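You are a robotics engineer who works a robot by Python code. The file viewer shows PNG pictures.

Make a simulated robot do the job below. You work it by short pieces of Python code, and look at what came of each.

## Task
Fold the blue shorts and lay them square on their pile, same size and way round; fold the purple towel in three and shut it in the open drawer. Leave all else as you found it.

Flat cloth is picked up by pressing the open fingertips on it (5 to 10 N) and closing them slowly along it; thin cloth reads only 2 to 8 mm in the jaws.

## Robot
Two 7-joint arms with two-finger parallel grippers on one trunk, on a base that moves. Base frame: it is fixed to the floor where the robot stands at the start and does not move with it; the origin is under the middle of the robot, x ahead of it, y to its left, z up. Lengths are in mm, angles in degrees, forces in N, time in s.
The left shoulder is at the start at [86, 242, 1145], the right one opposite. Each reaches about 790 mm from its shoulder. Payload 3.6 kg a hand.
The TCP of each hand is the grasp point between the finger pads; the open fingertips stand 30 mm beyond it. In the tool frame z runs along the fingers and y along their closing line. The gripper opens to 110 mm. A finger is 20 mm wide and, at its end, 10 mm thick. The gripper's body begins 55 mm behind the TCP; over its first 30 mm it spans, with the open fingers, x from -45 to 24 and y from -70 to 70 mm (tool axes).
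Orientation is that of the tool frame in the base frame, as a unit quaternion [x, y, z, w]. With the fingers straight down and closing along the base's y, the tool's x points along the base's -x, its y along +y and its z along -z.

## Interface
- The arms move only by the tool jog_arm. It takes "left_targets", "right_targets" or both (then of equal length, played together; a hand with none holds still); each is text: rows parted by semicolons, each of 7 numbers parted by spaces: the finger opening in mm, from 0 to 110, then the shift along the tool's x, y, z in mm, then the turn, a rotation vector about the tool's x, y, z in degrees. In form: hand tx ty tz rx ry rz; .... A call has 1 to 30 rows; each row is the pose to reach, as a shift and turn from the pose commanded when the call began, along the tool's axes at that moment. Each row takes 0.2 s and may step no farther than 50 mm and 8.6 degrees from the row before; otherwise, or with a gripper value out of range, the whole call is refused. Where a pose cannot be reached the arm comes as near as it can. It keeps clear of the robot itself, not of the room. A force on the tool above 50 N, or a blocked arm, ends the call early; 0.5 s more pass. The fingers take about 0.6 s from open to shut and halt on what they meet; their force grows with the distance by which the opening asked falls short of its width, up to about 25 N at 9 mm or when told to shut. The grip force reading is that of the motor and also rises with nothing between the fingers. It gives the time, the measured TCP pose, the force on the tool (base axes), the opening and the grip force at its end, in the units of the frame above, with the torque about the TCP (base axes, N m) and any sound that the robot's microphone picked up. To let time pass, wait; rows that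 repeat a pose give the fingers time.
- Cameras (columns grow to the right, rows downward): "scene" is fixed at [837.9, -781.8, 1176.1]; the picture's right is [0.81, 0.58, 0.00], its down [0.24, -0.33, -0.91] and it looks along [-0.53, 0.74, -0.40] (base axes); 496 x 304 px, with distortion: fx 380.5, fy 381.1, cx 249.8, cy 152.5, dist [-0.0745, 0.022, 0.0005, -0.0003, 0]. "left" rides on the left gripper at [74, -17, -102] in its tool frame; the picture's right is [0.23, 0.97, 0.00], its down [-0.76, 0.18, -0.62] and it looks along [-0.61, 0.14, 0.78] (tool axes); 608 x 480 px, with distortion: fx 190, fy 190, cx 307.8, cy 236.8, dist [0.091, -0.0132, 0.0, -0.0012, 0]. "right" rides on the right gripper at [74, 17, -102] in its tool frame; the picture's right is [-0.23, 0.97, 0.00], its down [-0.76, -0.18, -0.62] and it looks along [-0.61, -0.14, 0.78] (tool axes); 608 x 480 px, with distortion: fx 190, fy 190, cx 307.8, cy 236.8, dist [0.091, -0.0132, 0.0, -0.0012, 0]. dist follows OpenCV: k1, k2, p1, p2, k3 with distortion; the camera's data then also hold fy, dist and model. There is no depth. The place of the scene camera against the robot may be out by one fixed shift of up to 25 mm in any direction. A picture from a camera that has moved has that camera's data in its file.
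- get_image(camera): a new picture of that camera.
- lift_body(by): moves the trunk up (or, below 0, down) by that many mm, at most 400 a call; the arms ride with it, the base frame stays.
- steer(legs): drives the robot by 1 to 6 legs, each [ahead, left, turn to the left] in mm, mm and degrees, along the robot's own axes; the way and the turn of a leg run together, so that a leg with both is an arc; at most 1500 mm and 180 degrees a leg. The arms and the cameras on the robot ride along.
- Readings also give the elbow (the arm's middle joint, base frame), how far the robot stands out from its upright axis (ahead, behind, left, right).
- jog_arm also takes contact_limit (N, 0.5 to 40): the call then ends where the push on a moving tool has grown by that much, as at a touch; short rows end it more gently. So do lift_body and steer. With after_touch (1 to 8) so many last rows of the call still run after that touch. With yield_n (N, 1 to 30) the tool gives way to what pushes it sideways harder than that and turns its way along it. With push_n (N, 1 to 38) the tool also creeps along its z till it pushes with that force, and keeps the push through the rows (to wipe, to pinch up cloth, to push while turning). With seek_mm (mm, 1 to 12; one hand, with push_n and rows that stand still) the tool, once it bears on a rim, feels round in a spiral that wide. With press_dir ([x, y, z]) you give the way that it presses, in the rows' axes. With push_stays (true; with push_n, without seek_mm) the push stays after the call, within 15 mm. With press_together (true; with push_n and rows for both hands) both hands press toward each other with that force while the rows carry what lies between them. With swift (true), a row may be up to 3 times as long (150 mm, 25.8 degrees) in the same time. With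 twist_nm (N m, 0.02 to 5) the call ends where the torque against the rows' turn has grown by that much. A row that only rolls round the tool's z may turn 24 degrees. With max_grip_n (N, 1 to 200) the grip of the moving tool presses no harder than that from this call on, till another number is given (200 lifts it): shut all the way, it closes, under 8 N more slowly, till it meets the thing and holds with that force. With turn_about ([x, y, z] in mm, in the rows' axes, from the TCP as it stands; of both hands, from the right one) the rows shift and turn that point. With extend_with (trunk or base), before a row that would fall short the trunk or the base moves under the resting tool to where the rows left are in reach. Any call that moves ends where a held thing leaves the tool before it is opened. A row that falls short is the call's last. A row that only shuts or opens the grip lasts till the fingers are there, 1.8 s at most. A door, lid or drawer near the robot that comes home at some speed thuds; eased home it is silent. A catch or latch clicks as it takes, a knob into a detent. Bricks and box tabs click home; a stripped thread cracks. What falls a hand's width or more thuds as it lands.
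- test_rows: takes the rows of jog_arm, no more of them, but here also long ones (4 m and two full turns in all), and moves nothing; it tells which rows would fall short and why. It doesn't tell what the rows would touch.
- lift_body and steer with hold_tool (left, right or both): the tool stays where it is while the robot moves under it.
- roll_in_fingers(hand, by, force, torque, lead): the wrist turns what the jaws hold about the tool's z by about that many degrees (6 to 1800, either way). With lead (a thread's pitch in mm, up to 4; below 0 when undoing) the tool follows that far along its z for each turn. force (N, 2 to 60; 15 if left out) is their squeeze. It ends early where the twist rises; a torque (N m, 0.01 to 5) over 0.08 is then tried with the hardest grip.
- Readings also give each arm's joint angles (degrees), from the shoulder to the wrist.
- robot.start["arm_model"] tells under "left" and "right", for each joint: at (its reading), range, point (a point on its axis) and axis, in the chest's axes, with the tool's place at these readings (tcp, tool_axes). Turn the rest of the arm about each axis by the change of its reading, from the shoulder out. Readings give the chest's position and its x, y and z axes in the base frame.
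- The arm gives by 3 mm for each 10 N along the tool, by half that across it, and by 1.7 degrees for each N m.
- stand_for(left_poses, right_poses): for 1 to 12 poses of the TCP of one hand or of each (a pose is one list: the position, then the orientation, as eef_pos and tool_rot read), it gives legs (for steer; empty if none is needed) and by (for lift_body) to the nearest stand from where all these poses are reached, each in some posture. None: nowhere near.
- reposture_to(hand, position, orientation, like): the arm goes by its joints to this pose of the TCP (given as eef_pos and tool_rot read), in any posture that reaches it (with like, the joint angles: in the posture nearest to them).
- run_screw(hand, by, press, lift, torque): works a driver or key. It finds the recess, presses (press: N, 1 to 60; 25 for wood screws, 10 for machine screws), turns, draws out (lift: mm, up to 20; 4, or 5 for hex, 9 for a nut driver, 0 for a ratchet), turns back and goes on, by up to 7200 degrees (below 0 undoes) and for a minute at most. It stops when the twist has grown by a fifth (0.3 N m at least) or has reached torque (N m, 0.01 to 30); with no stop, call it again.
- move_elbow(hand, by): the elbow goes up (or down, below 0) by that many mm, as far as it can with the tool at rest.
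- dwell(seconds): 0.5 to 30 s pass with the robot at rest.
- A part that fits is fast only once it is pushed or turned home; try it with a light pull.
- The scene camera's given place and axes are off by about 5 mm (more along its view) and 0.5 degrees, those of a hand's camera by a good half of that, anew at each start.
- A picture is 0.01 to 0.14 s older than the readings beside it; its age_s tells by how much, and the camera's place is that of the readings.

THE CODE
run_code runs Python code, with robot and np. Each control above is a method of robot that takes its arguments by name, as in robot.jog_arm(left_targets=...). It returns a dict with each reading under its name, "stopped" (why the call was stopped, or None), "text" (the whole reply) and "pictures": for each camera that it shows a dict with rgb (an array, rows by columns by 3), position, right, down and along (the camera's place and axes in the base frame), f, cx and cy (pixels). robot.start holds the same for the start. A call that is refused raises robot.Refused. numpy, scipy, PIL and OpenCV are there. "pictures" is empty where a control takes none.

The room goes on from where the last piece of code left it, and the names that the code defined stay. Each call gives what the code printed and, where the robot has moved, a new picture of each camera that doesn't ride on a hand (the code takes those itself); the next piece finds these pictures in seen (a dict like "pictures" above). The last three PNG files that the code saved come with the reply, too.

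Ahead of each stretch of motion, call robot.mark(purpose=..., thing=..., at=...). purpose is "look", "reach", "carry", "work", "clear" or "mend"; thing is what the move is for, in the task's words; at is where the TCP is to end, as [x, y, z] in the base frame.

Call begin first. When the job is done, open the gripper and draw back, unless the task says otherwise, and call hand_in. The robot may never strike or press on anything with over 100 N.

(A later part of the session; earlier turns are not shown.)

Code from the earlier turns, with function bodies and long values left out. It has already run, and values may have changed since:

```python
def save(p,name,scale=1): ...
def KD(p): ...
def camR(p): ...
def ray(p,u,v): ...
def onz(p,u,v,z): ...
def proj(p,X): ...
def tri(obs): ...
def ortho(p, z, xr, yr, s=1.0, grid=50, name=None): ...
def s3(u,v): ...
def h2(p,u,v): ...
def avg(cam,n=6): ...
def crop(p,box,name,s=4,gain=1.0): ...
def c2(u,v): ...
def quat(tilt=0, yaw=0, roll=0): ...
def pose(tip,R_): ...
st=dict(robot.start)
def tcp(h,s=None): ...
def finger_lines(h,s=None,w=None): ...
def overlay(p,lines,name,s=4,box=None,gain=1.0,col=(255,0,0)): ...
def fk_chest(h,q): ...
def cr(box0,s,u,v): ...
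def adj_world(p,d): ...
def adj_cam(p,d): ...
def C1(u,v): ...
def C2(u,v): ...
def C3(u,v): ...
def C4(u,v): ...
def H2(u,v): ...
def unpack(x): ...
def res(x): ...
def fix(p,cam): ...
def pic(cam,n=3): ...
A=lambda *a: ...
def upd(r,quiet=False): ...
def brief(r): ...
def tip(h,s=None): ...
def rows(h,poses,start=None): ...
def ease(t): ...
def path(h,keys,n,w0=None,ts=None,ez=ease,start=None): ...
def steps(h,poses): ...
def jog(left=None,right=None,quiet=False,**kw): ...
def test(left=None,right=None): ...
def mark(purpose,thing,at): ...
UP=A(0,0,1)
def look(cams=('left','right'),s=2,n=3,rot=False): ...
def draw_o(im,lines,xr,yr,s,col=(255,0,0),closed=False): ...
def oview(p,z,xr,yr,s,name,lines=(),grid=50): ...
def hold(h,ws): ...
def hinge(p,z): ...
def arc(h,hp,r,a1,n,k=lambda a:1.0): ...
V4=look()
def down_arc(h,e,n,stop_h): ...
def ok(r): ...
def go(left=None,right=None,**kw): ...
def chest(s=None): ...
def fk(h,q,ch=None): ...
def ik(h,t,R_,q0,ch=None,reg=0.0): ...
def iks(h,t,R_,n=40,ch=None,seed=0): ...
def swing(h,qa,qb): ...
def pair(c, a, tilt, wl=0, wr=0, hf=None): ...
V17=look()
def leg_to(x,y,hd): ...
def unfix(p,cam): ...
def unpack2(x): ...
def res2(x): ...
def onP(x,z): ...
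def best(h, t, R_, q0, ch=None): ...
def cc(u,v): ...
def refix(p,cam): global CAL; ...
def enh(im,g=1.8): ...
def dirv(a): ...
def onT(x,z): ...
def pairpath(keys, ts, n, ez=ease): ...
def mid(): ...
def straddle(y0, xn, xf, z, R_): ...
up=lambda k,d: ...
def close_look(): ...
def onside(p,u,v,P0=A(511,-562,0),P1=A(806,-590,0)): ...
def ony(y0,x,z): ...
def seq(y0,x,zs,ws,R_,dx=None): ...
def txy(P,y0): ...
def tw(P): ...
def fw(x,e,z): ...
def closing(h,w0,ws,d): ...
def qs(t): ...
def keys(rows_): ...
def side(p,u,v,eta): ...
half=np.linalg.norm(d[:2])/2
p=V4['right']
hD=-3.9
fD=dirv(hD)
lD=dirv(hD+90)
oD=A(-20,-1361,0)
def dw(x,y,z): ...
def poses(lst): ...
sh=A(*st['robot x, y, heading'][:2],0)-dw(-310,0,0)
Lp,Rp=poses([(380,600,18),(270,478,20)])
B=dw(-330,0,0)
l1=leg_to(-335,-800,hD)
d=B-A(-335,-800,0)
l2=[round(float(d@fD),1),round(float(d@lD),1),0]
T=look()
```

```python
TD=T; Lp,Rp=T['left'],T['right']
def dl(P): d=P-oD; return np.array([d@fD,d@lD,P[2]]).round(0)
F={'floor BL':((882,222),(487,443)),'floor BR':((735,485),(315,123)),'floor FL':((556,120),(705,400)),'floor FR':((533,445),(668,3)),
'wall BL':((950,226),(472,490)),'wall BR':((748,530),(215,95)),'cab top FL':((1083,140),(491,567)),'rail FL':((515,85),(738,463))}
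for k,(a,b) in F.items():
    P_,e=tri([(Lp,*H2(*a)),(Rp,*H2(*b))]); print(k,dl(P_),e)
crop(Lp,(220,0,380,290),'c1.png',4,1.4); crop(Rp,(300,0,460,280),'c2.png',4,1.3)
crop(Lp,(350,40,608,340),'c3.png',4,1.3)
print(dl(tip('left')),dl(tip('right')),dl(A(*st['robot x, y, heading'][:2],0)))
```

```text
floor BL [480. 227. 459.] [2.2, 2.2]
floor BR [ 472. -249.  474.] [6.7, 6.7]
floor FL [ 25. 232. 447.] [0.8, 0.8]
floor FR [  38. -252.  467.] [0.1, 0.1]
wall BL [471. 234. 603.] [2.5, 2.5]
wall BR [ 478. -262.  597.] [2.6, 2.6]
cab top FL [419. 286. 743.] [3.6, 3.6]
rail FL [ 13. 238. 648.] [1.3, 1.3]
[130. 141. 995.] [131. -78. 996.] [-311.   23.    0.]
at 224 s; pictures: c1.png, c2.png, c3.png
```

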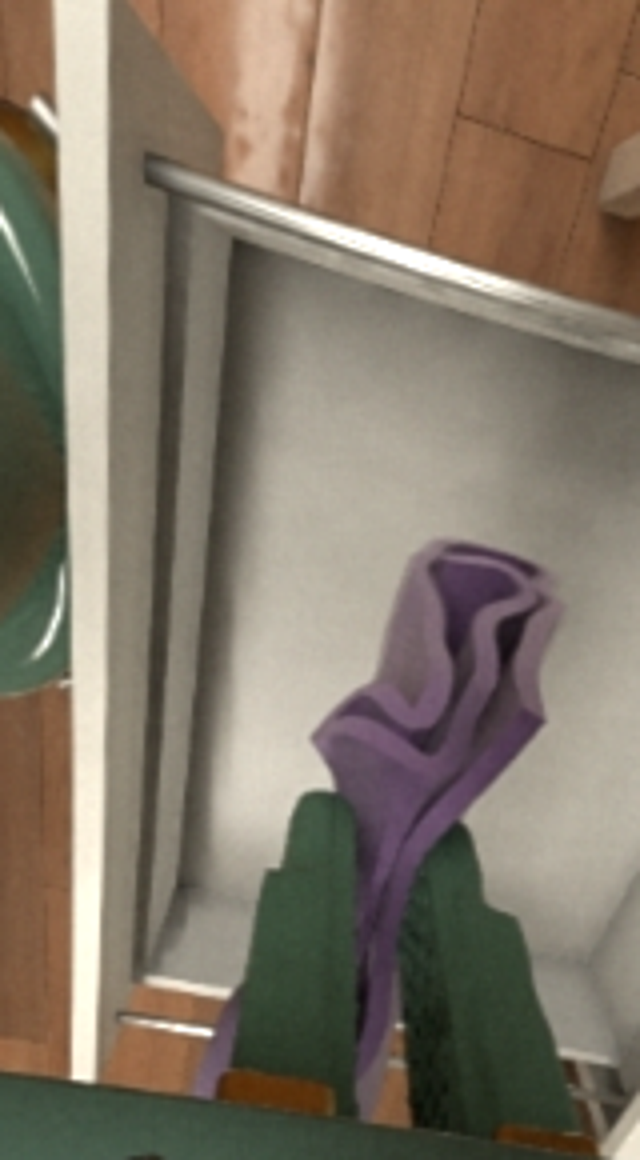

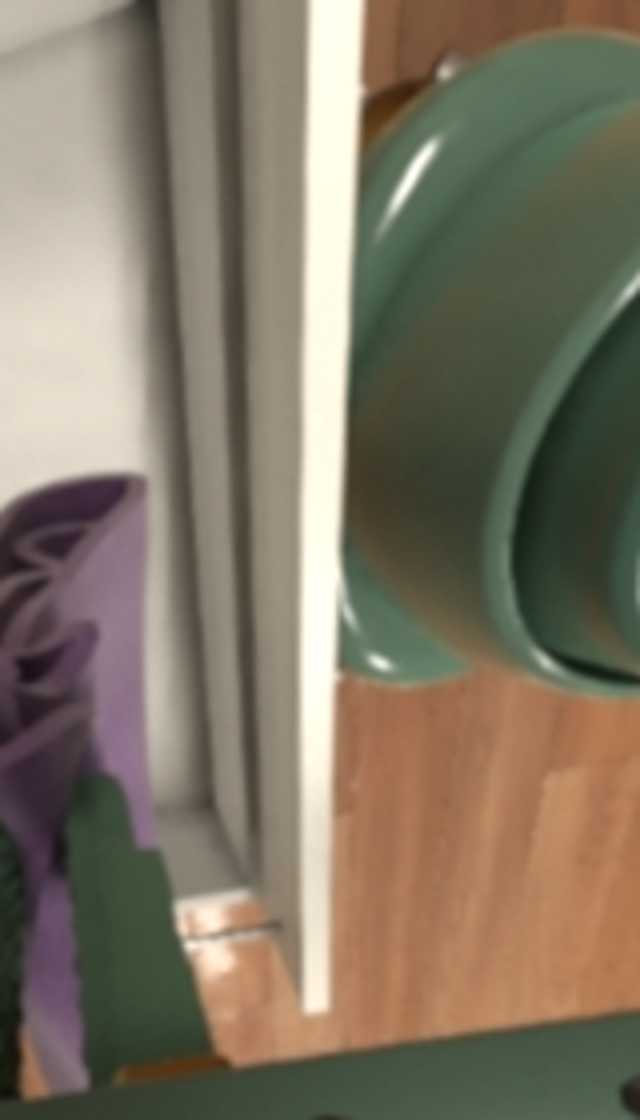

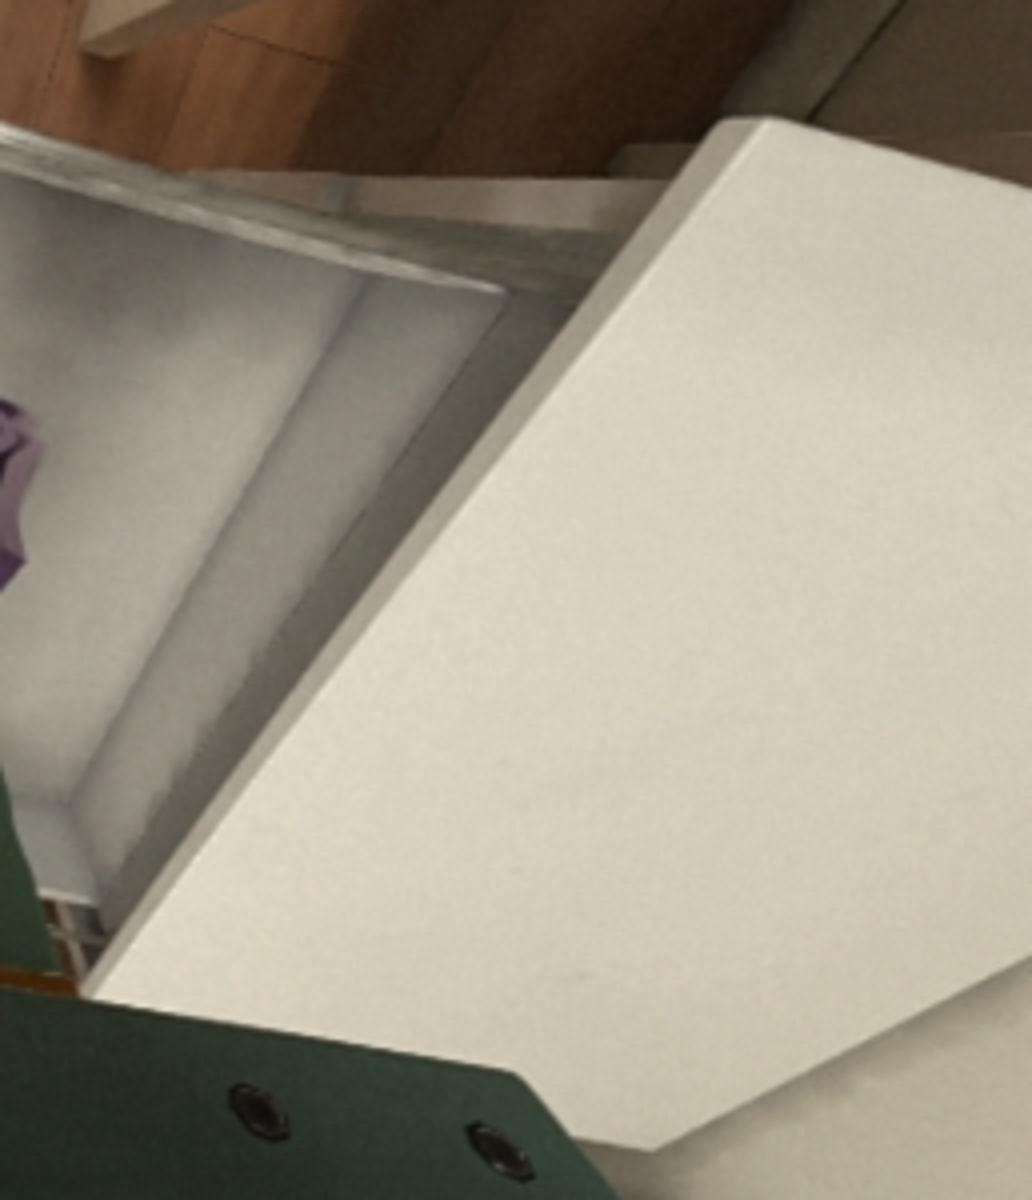

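```python
yc=-11
mark('carry','purple towel',dw(130,141,825))
upd(robot.lift_body(by=-200))
print(st['stands out'],st['left_elbow'],st['right_elbow'],st['chest axes'])
print(dl(tip('left')),dl(tip('right')),[dl(A(*st[h+'_elbow'])) for h in('left','right')])
```

```text
t 226.6 stopped: None
  left [119.8, -1228.9, 825.7] tip [  119.5 -1228.8   795.7] F [0.7, 0.5, -0.9] w 11.0 g 24.7 q [135, 36, -94, 129, 140, -104, 34]
  right [105.3, -1446.9, 827.1] tip [  105.2 -1447.1   797.1] F [-2.6, 2.6, 3.2] w 10.7 g 23.2 q [120, 34, -79, 129, -120, 122, 144]
  | robot x, y, heading: [-328.6, -1316.4, -3.5] | chest position: [-176.4, -1323.3, 948.6]
[520.0, 320.0, 460.0, 460.0] [119.9, -940.1, 1028.1] [92.0, -1731.0, 970.0] [[0.9011, -0.0527, -0.4304], [0.0583, 0.9983, 0.0], [0.4297, -0.0251, 0.9026]]
[130. 141. 796.] [131. -77. 797.] [array([ 111.,  429., 1028.]), array([ 137., -362.,  970.])]
at 227 s; pictures: scene
```

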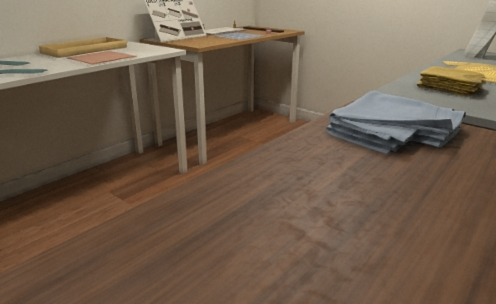

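```python
T=look(); TD2=T
```

```text
at 228 s; pictures: left.png, right.png
```

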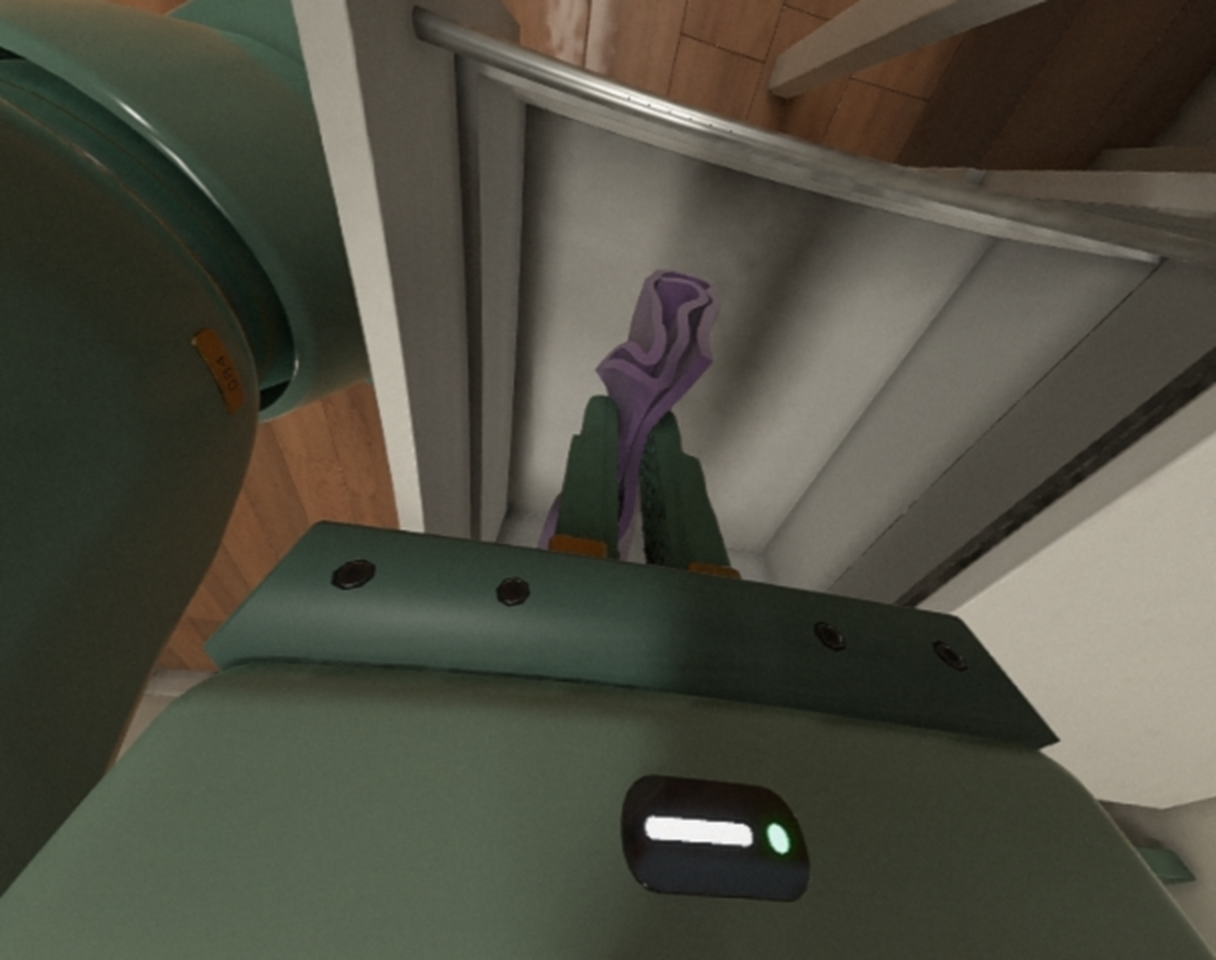

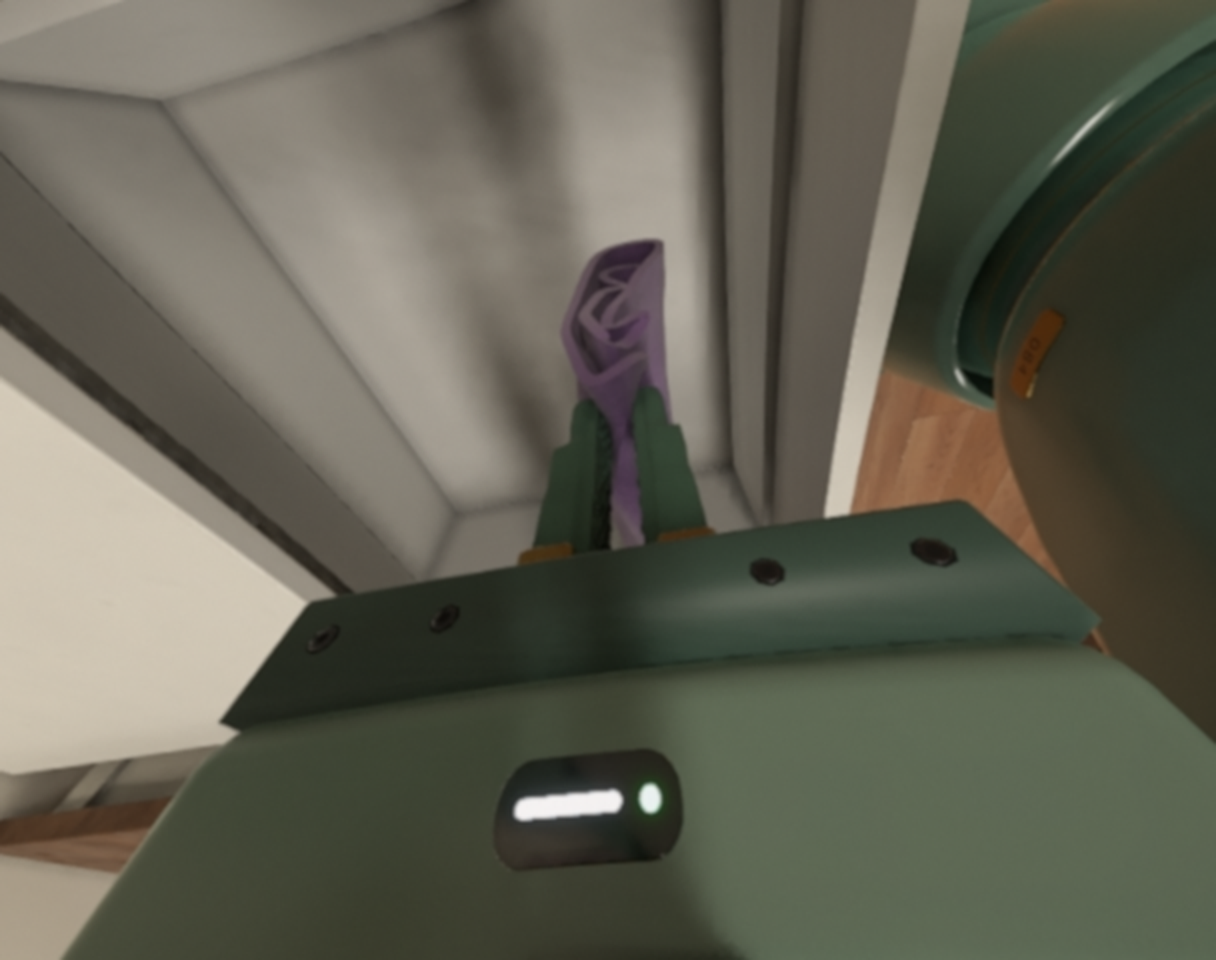

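```python
L2,R2=T['left'],T['right']
F={'floor BL':[(L2,995,238),(R2,457,513),(Lp,882,222),(Rp,487,443)],'floor BR':[(L2,762,552),(R2,163,101),(Lp,735,485),(Rp,315,123)],
'floor FL':[(L2,526,104),(R2,730,467),(Lp,556,120),(Rp,705,400)],'floor FR':[(L2,510,515),(Lp,533,445),(Rp,668,3)],'rail FL':[(L2,417,22),(Lp,515,85),(Rp,738,463)],
'wall BL':[(L2,1160,260),(Lp,950,226),(Rp,472,490)]}
for k,v in F.items():
    P_,e=tri([(p,*H2(a,b)) for p,a,b in v]); print(k,dl(P_),e)
# lines: intersect with planes
for nm,p,qs_,zs in [('cab top edge L2',L2,[(1215,402),(960,608)],(735,745,755)),('cab top edge Lp',Lp,[(1083,140),(748,580)],(735,745,755)),('panel outer L2',L2,[(292,0),(345,260),(400,528)],(700,710,720)),('panel outer Lp',Lp,[(467,0),(476,538)],(700,710,720))]:
    print(nm,[[dl(onz(p,*H2(*q),z))[:2].tolist() for q in qs_] for z in zs])
c0=(tip('left')+tip('right'))/2; d=tip('right')-tip('left'); a0=np.degrees(np.arctan2(d[1],d[0])); print(a0,np.linalg.norm(d)/2,half)
kk=[(c0,a0,0,0),(dw(245,yc+5,735),hD-90,6,0),(dw(322,yc,600),hD-90,9,0)]
Lr,Rr=pairpath(kk,[0,.5,1],12); test(Lr,Rr)
for h,rr in(('left',Lr),('right',Rr)):
    q=np.array(st[h+'_joint angles'])
    for t_,R_,w in rr+[pair(dw(215,yc,470),hD-90,3)[h=='right']]:
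        q,e=ik(h,t_,R_,q,None,0.02)
    print(h,q.round(),e,[dl(x) for x in fk(h,q)[2]])
```

```text
floor BL [476. 228. 465.] [2.9, 4.7, 3.1, 4.9]
floor BR [ 477. -251.  464.] [3.4, 3.4, 8.4, 6.1]
floor FL [ 26. 230. 460.] [0.6, 3.8, 1.4, 5.3]
floor FR [  38. -251.  471.] [1.9, 1.5, 1.1]
rail FL [ 13. 237. 649.] [1.0, 1.9, 0.9]
wall BL [469. 233. 609.] [3.5, 1.3, 4.5]
cab top edge L2 [[[414.0, 181.0], [433.0, 4.0]], [[398.0, 183.0], [416.0, 15.0]], [[381.0, 185.0], [398.0, 26.0]]]
cab top edge Lp [[[431.0, 288.0], [432.0, -244.0]], [[423.0, 286.0], [423.0, -232.0]], [[414.0, 284.0], [415.0, -220.0]]]
panel outer L2 [[[-12.0, 226.0], [-13.0, 145.0], [-11.0, -49.0]], [[-6.0, 226.0], [-8.0, 149.0], [-5.0, -37.0]], [[-1.0, 225.0], [-2.0, 152.0], [0.0, -25.0]]]
panel outer Lp [[[-8.0, 266.0], [-7.0, -287.0]], [[-5.0, 265.0], [-4.0, -275.0]], [[-3.0, 264.0], [-1.0, -263.0]]]
-93.74693318772077 109.38786218185575 109.23240493571225
L steps (np.float64(29.5), np.float64(1.5))
R steps (np.float64(29.5), np.float64(1.2))
every row is in reach
left [  89.   20. -103.   92.   84.  -82.   13.] 0.004797618546882804 [array([-143.,  201.,  940.]), array([-143.,  269.,  940.]), array([-65., 302., 902.]), array([125., 353., 802.]), array([167., 278., 757.]), array([203.,  98., 690.]), array([206.,  98., 635.])]
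right [  84.   35.  -97.   99. -148.   83.  138.] 0.00454277682208499 [array([-139., -146.,  940.]), array([-139., -214.,  940.]), array([ -72., -267.,  901.]), array([  94., -366.,  796.]), array([ 144., -296.,  752.]), array([ 204., -120.,  690.]), array([ 206., -120.,  635.])]
at 228 s; pictures: scene
```

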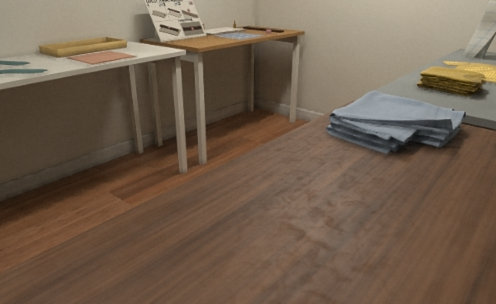

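```python
mark('carry','purple towel',Lr[-1][0]+30*UP)
jog(Lr,Rr)
print(dl(tip('left')),dl(tip('right')),[dl(A(*st[h+'_elbow'])) for h in('left','right')])
T=look()
```

```text
t 231.3 stopped: None
  left [304.2, -1285.3, 629.4] tip [  308.9 -1285.7   599.8] F [0.5, 0.4, -0.4] w 10.9 g 24.7 q [104, 19, -96, 86, 98, -91, 6]
  right [289.3, -1502.7, 630.1] tip [  294.  -1503.    600.5] F [-2.6, 2.1, 3.0] w 10.6 g 22.6 q [100, 33, -90, 94, -140, 93, 126]
  | left joints allow a turn about the tool's z of: [180.0, -170.0] | right joints allow a turn about the tool's z of: [60.0, -310.0] | robot x, y, heading: [-328.5, -1316.4, -3.5] | chest position: [-176.0, -1323.5, 948.4]
[323.  97. 600.] [ 323. -120.  600.] [array([153., 348., 875.]), array([ 130., -359.,  866.])]
at 232 s; pictures: scene, left.png, right.png
```

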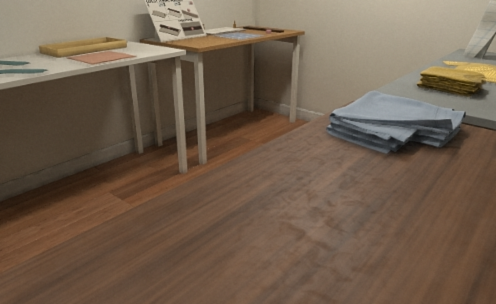

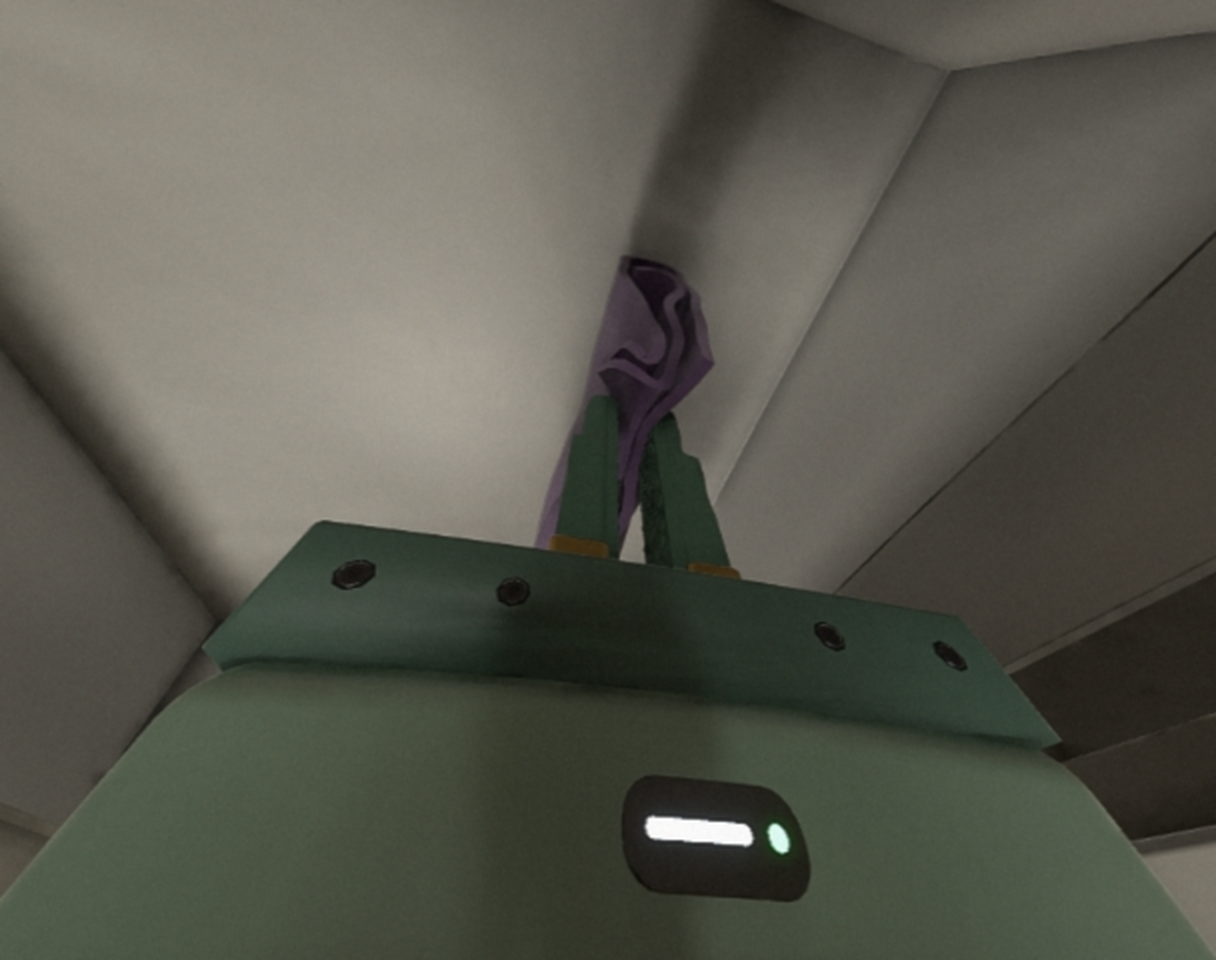

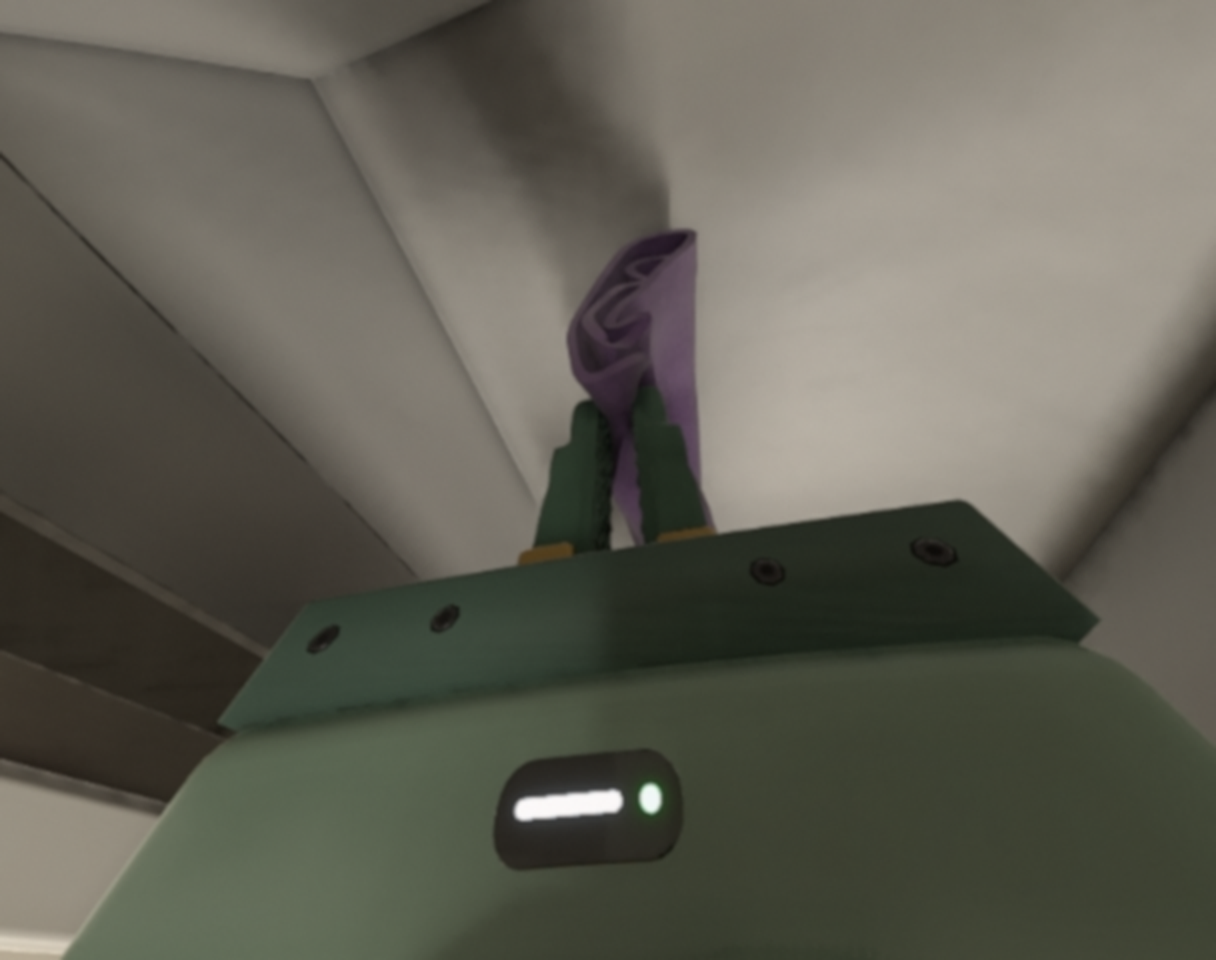

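```python
L3,R3=T['left'],T['right']
for k,v in {'BL':[(L3,950,70),(L2,995,238),(Lp,882,222)],'BR':[(R3,316,77),(R2,163,101),(Rp,315,123)]}.items():
    P_,e=tri([(p,*H2(a,b)) for p,a,b in v]); print(k,dl(P_),e)
print('hang L',[dl(onz(L3,*H2(640,260),z)) for z in (470,485,500)]); print('hang R',[dl(onz(R3,*H2(680,232),z)) for z in (470,485,500)])
c0=(tip('left')+tip('right'))/2
kk=[(c0,hD-90,9,0),(dw(306,yc,572),hD-90,8,0),(dw(270,yc,545),hD-90,8,0),(dw(232,yc,512),hD-90,7,0),(dw(207,yc,490),hD-90,5,0)]
Lr,Rr=pairpath(kk,[0,.22,.5,.8,1],11); test(Lr,Rr)
for h,rr in(('left',Lr),('right',Rr)):
    q=np.array(st[h+'_joint angles'])
    for t_,R_,w in rr+[pair(dw(200,yc,473),hD-90,3)[h=='right']]:
        q,e=ik(h,t_,R_,q,None,0.02)
    print(h,q.round(),e,[dl(x) for x in fk(h,q)[2]])
```

```text
BL [473. 229. 474.] [1.4, 1.6, 2.9]
BR [ 466. -248.  472.] [1.3, 1.2, 0.5]
hang L [array([346., 131., 470.]), array([342., 134., 485.]), array([339., 136., 500.])]
hang R [array([ 301., -154.,  470.]), array([ 300., -156.,  485.]), array([ 299., -159.,  500.])]
L steps (np.float64(18.7), np.float64(0.8))
R steps (np.float64(18.7), np.float64(0.8))
every row is in reach
left [  89.   21. -104.   95.   83.  -83.   16.] 0.0008375118625352895 [array([-142.,  201.,  940.]), array([-143.,  269.,  940.]), array([-65., 304., 902.]), array([123., 359., 801.]), array([161., 281., 758.]), array([188.,  98., 693.]), array([191.,  98., 638.])]
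right [  83.   36.  -96.  103. -150.   85.  140.] 0.0006818423632700959 [array([-139., -147.,  940.]), array([-138., -215.,  940.]), array([ -74., -269.,  900.]), array([  89., -373.,  794.]), array([ 136., -300.,  751.]), array([ 189., -120.,  693.]), array([ 191., -120.,  638.])]
at 232 s; pictures: scene
```

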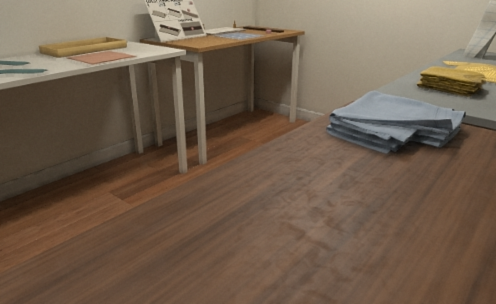

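```python
kk=[(c0,hD-90,9,0),(dw(304,yc,583),hD-90,8,0),(dw(265,yc,566),hD-90,8,0),(dw(220,yc,532),hD-90,7,0),(dw(188,yc,497),hD-90,6,0)]
Lr,Rr=pairpath(kk,[0,.17,.43,.75,1],12)
mark('carry','purple towel',Lr[-1][0]+30*UP)
go(Lr,Rr)
print(dl(tip('left')),dl(tip('right')),[dl(A(*st[h+'_elbow'])) for h in('left','right')])
for h in('left','right'): print([dl(x) for x in fk(h,np.array(st[h+'_joint angles']))[2]])
T=look()
```

```text
L steps (np.float64(18.1), np.float64(0.6))
R steps (np.float64(18.1), np.float64(0.6))
every row is in reach
t 234.8 stopped: None
  left [171.4, -1275.9, 526.5] tip [  174.8 -1276.2   496.7] F [0.8, 0.4, 0.0] w 10.9 g 24.5 q [92, 23, -105, 104, 80, -87, 25]
  right [156.9, -1493.6, 526.7] tip [  160.2 -1493.7   496.9] F [-2.6, 1.9, 3.4] w 10.6 g 22.1 q [86, 39, -99, 111, -154, 87, 146]
  | left joints allow a turn about the tool's z of: [200.0, -150.0] | right joints allow a turn about the tool's z of: [40.0, -350.0] | robot x, y, heading: [-328.5, -1316.4, -3.5] | chest position: [-176.0, -1323.5, 948.2]
[189.  98. 497.] [ 189. -120.  497.] [array([125., 368., 812.]), array([  89., -385.,  809.])]
[array([-142.,  201.,  940.]), array([-143.,  269.,  940.]), array([-65., 306., 905.]), array([125., 368., 812.]), array([155., 285., 772.]), array([163.,  98., 716.]), array([170.,  98., 661.])]
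[array([-139., -147.,  940.]), array([-138., -215.,  940.]), array([ -74., -272.,  904.]), array([  90., -385.,  808.]), array([ 129., -306.,  769.]), array([ 164., -121.,  716.]), array([ 170., -121.,  661.])]
at 235 s; pictures: scene, left.png, right.png
```

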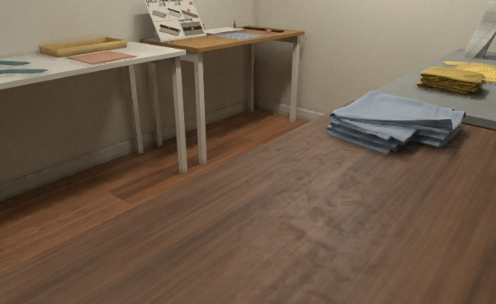

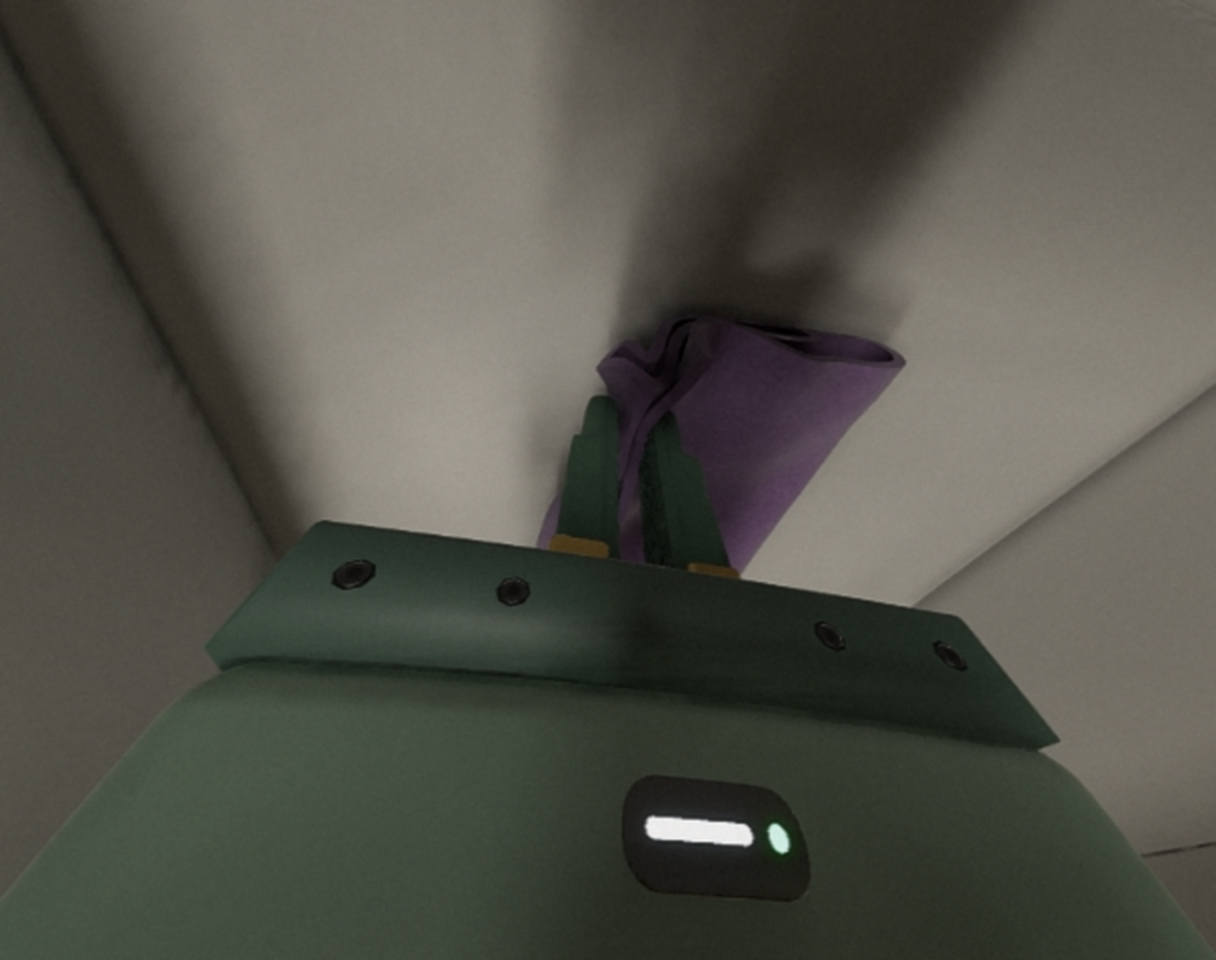

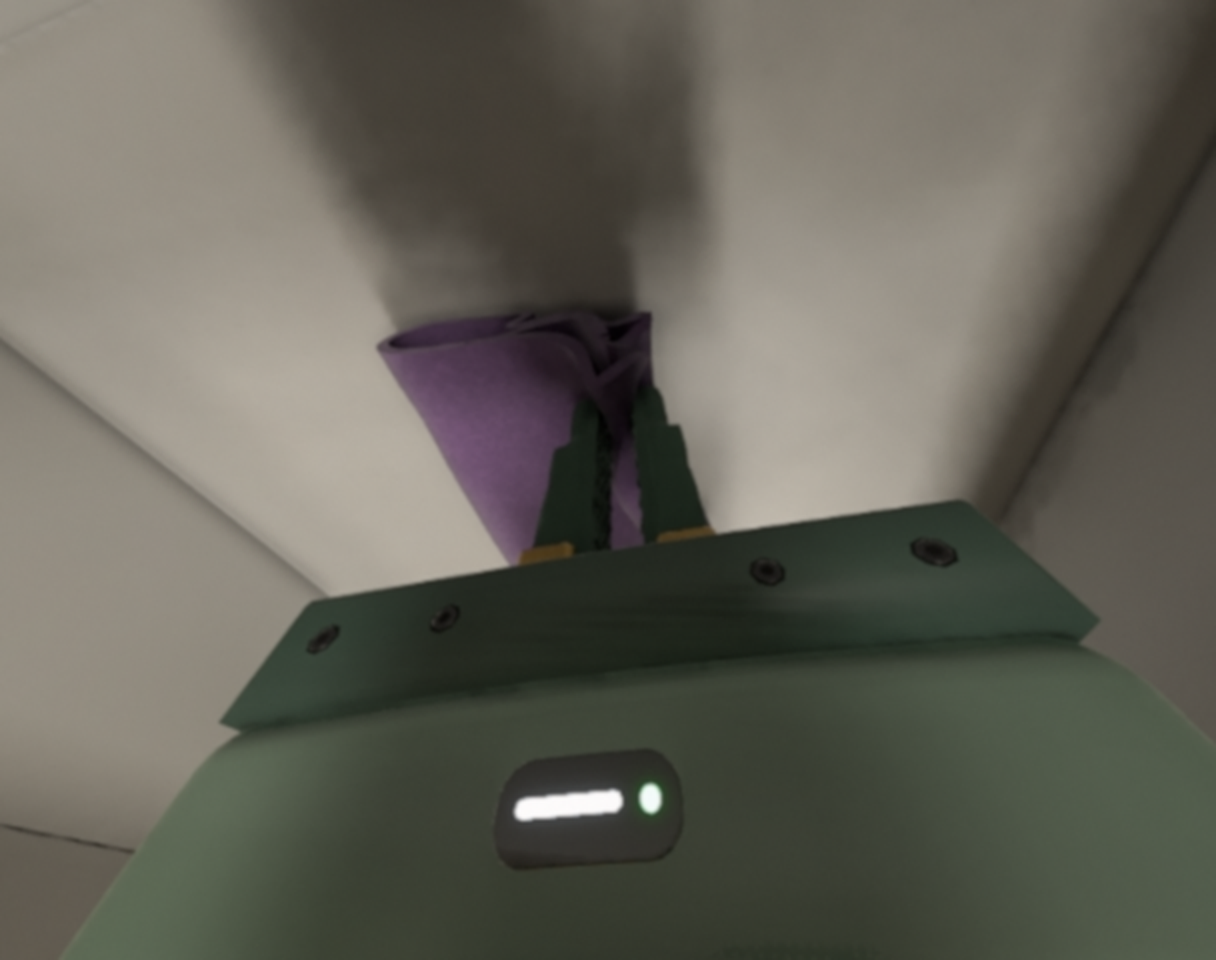

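```python
c0=(tip('left')+tip('right'))/2
kk=[(c0,hD-90,6,0),(dw(183,yc,481),hD-90,3,0)]
Lr,Rr=pairpath(kk,[0,1],4)
mark('carry','purple towel',Lr[-1][0]+30*UP)
go(Lr,Rr,contact_limit=6)
print(dl(tip('left')),dl(tip('right')),[dl(A(*st[h+'_elbow'])) for h in('left','right')])
def dark_look(g=3.0):
    T={c:pic(c,5) for c in('left','right')}
    crop(T['left'],(220,120,480,290),'c1.png',4,g); crop(T['right'],(150,110,410,280),'c2.png',4,g*.8); return T
T=dark_look()
```

```text
L steps (np.float64(4.8), np.float64(1.1))
R steps (np.float64(4.8), np.float64(1.1))
every row is in reach
t 235.9 stopped: None
  left [167.6, -1275.8, 511.3] tip [  169.2 -1275.8   481.3] F [-0.1, 0.2, 0.4] w 10.7 g 24.1 q [90, 22, -105, 100, 82, -85, 21]
  right [153.1, -1493.1, 511.2] tip [  154.6 -1493.2   481.2] F [0.0, 0.1, 0.0] w 10.6 g 22.9 q [85, 37, -98, 108, -151, 86, 144]
  | left joints allow a turn about the tool's z of: [190.0, -150.0] | right joints allow a turn about the tool's z of: [40.0, -350.0] | robot x, y, heading: [-328.5, -1316.4, -3.5] | chest position: [-176.0, -1323.4, 948.2]
[183.  98. 481.] [ 183. -120.  481.] [array([122., 363., 804.]), array([  89., -379.,  801.])]
at 236 s; pictures: scene, c1.png, c2.png
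```

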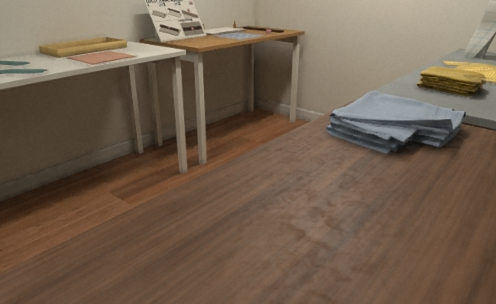

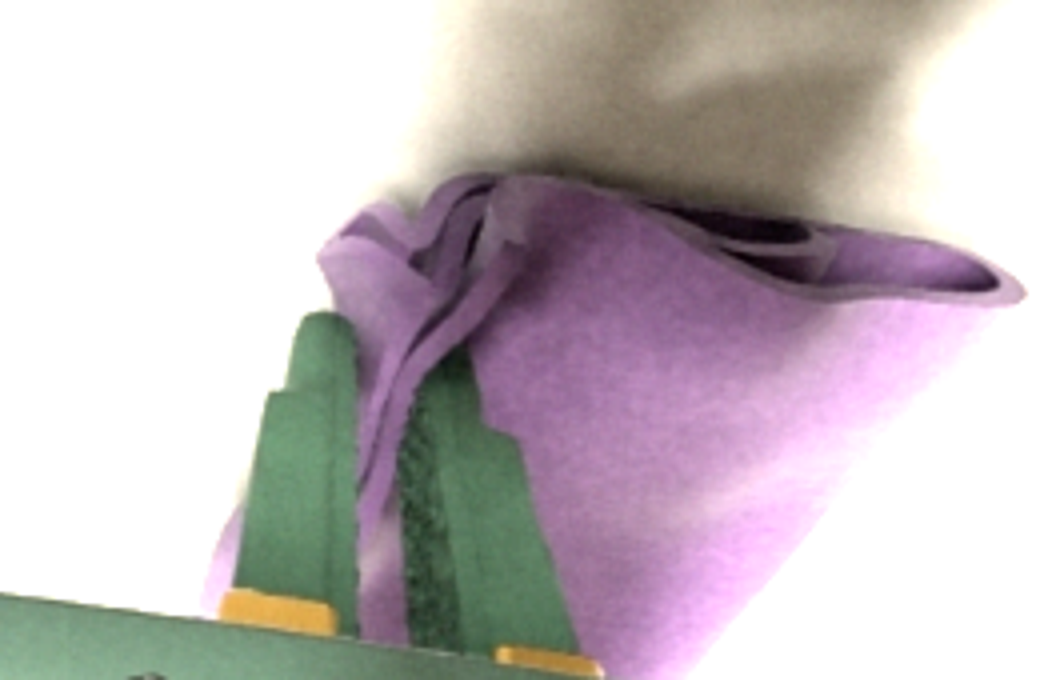

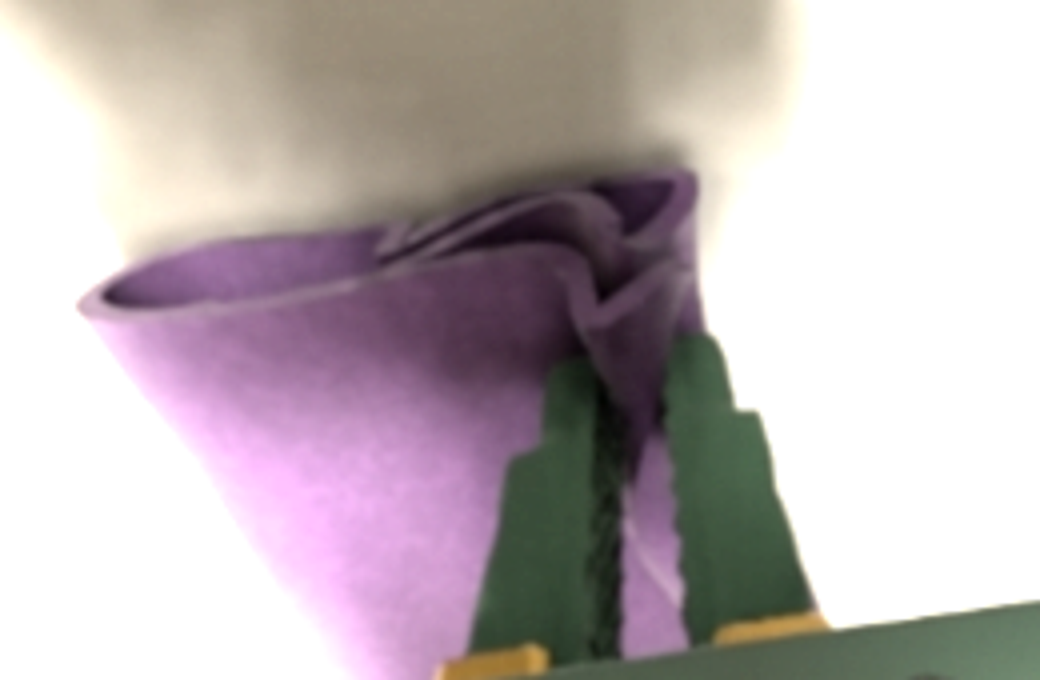

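```python
mark('carry','purple towel',tcp('left')[0]-8*UP)
jog(hold('left',[0]*6),hold('right',[0]*6),push_n=5)
print(dl(tip('left')),dl(tip('right')),st.get('left_mean force'),st.get('right_mean force'))
T=dark_look(2.5)
```

```text
t 237.6 stopped: None
  left [168.2, -1275.4, 505.2] tip [  169.8 -1275.4   475.2] F [-0.5, 0.2, 1.5] w 10.6 g 23.6 q [89, 22, -105, 99, 82, -85, 20]
  right [152.6, -1493.7, 504.7] tip [  154.  -1493.8   474.7] F [0.4, 1.0, 1.0] w 10.6 g 22.6 q [84, 37, -98, 106, -151, 85, 143]
  | left joints allow a turn about the tool's z of: [190.0, -150.0] | right joints allow a turn about the tool's z of: [40.0, -350.0] | robot x, y, heading: [-328.5, -1316.4, -3.5] | chest position: [-176.2, -1323.3, 948.3]
[184.  98. 475.] [ 183. -121.  475.] [-0.35, 0.05, 0.78] [0.12, 0.57, 0.74]
at 238 s; pictures: scene, c1.png, c2.png
```

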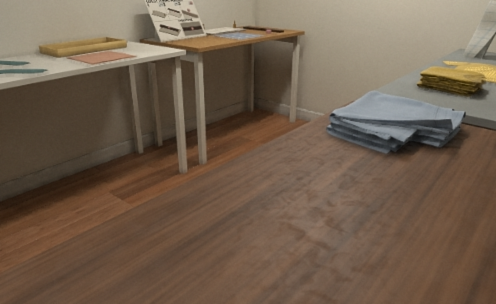

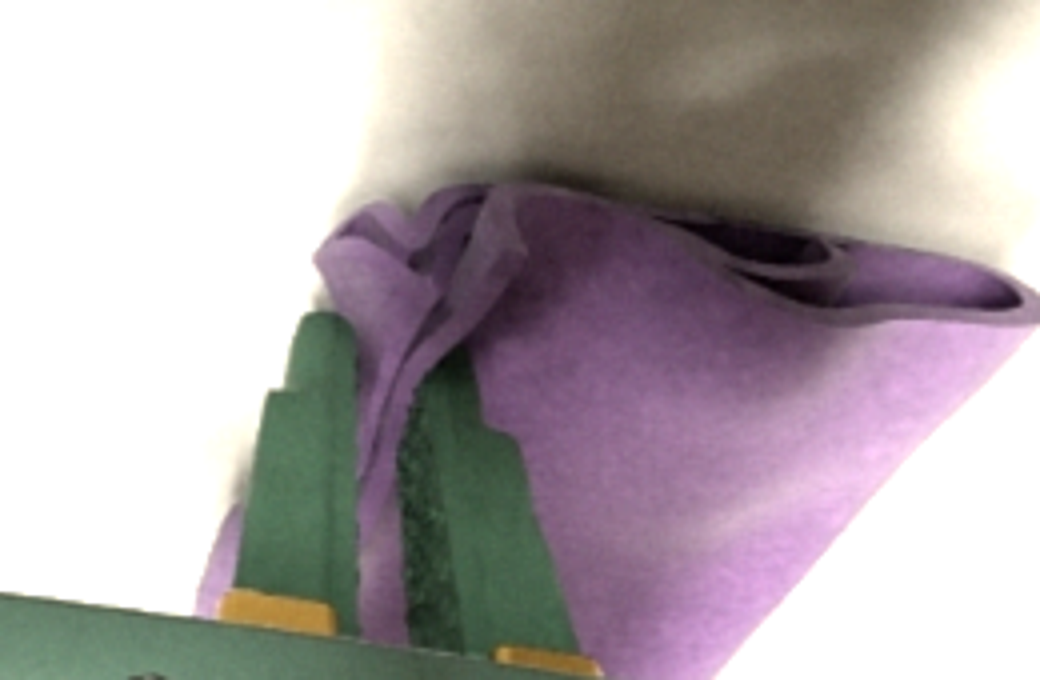

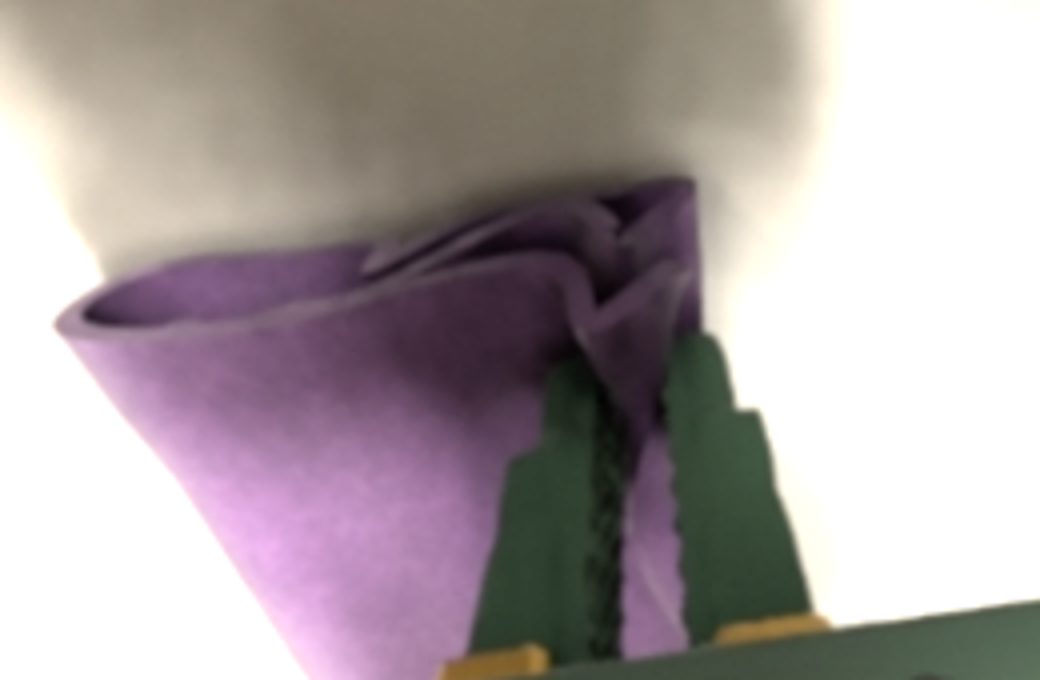

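```python
def spread(h,ws,k=0.3):
    p0,R_=tip(h),tcp(h)[1]
    return [(p0-fD*k*max(w-11,0),R_,w) for w in ws]
mark('clear','purple towel',tcp('left')[0]-12*fD)
jog(spread('left',[0,0,0,14,19,25,31,37,43,49,54]),spread('right',[0,0,0,14,18,23,28,33,38,43,48]),push_n=6.5)
print(dl(tip('left')),dl(tip('right')))
T=dark_look(2.5)
```

```text
t 240.3 stopped: None
  left [155.7, -1274.5, 499.9] tip [  157.5 -1274.5   470. ] F [1.5, 0.1, 5.2] w 54.7 g 0.6 q [88, 22, -106, 101, 79, -85, 22]
  right [142.6, -1492.5, 499.3] tip [  144.4 -1492.6   469.4] F [1.3, 0.5, 3.7] w 48.2 g 0.8 q [83, 38, -99, 108, -153, 85, 145]
  | left joints allow a turn about the tool's z of: [190.0, -150.0] | right joints allow a turn about the tool's z of: [40.0, -350.0] | robot x, y, heading: [-328.5, -1316.4, -3.5] | chest position: [-176.4, -1323.3, 948.4]
[171.  98. 470.] [ 173. -120.  469.]
at 240 s; pictures: scene, c1.png, c2.png
```

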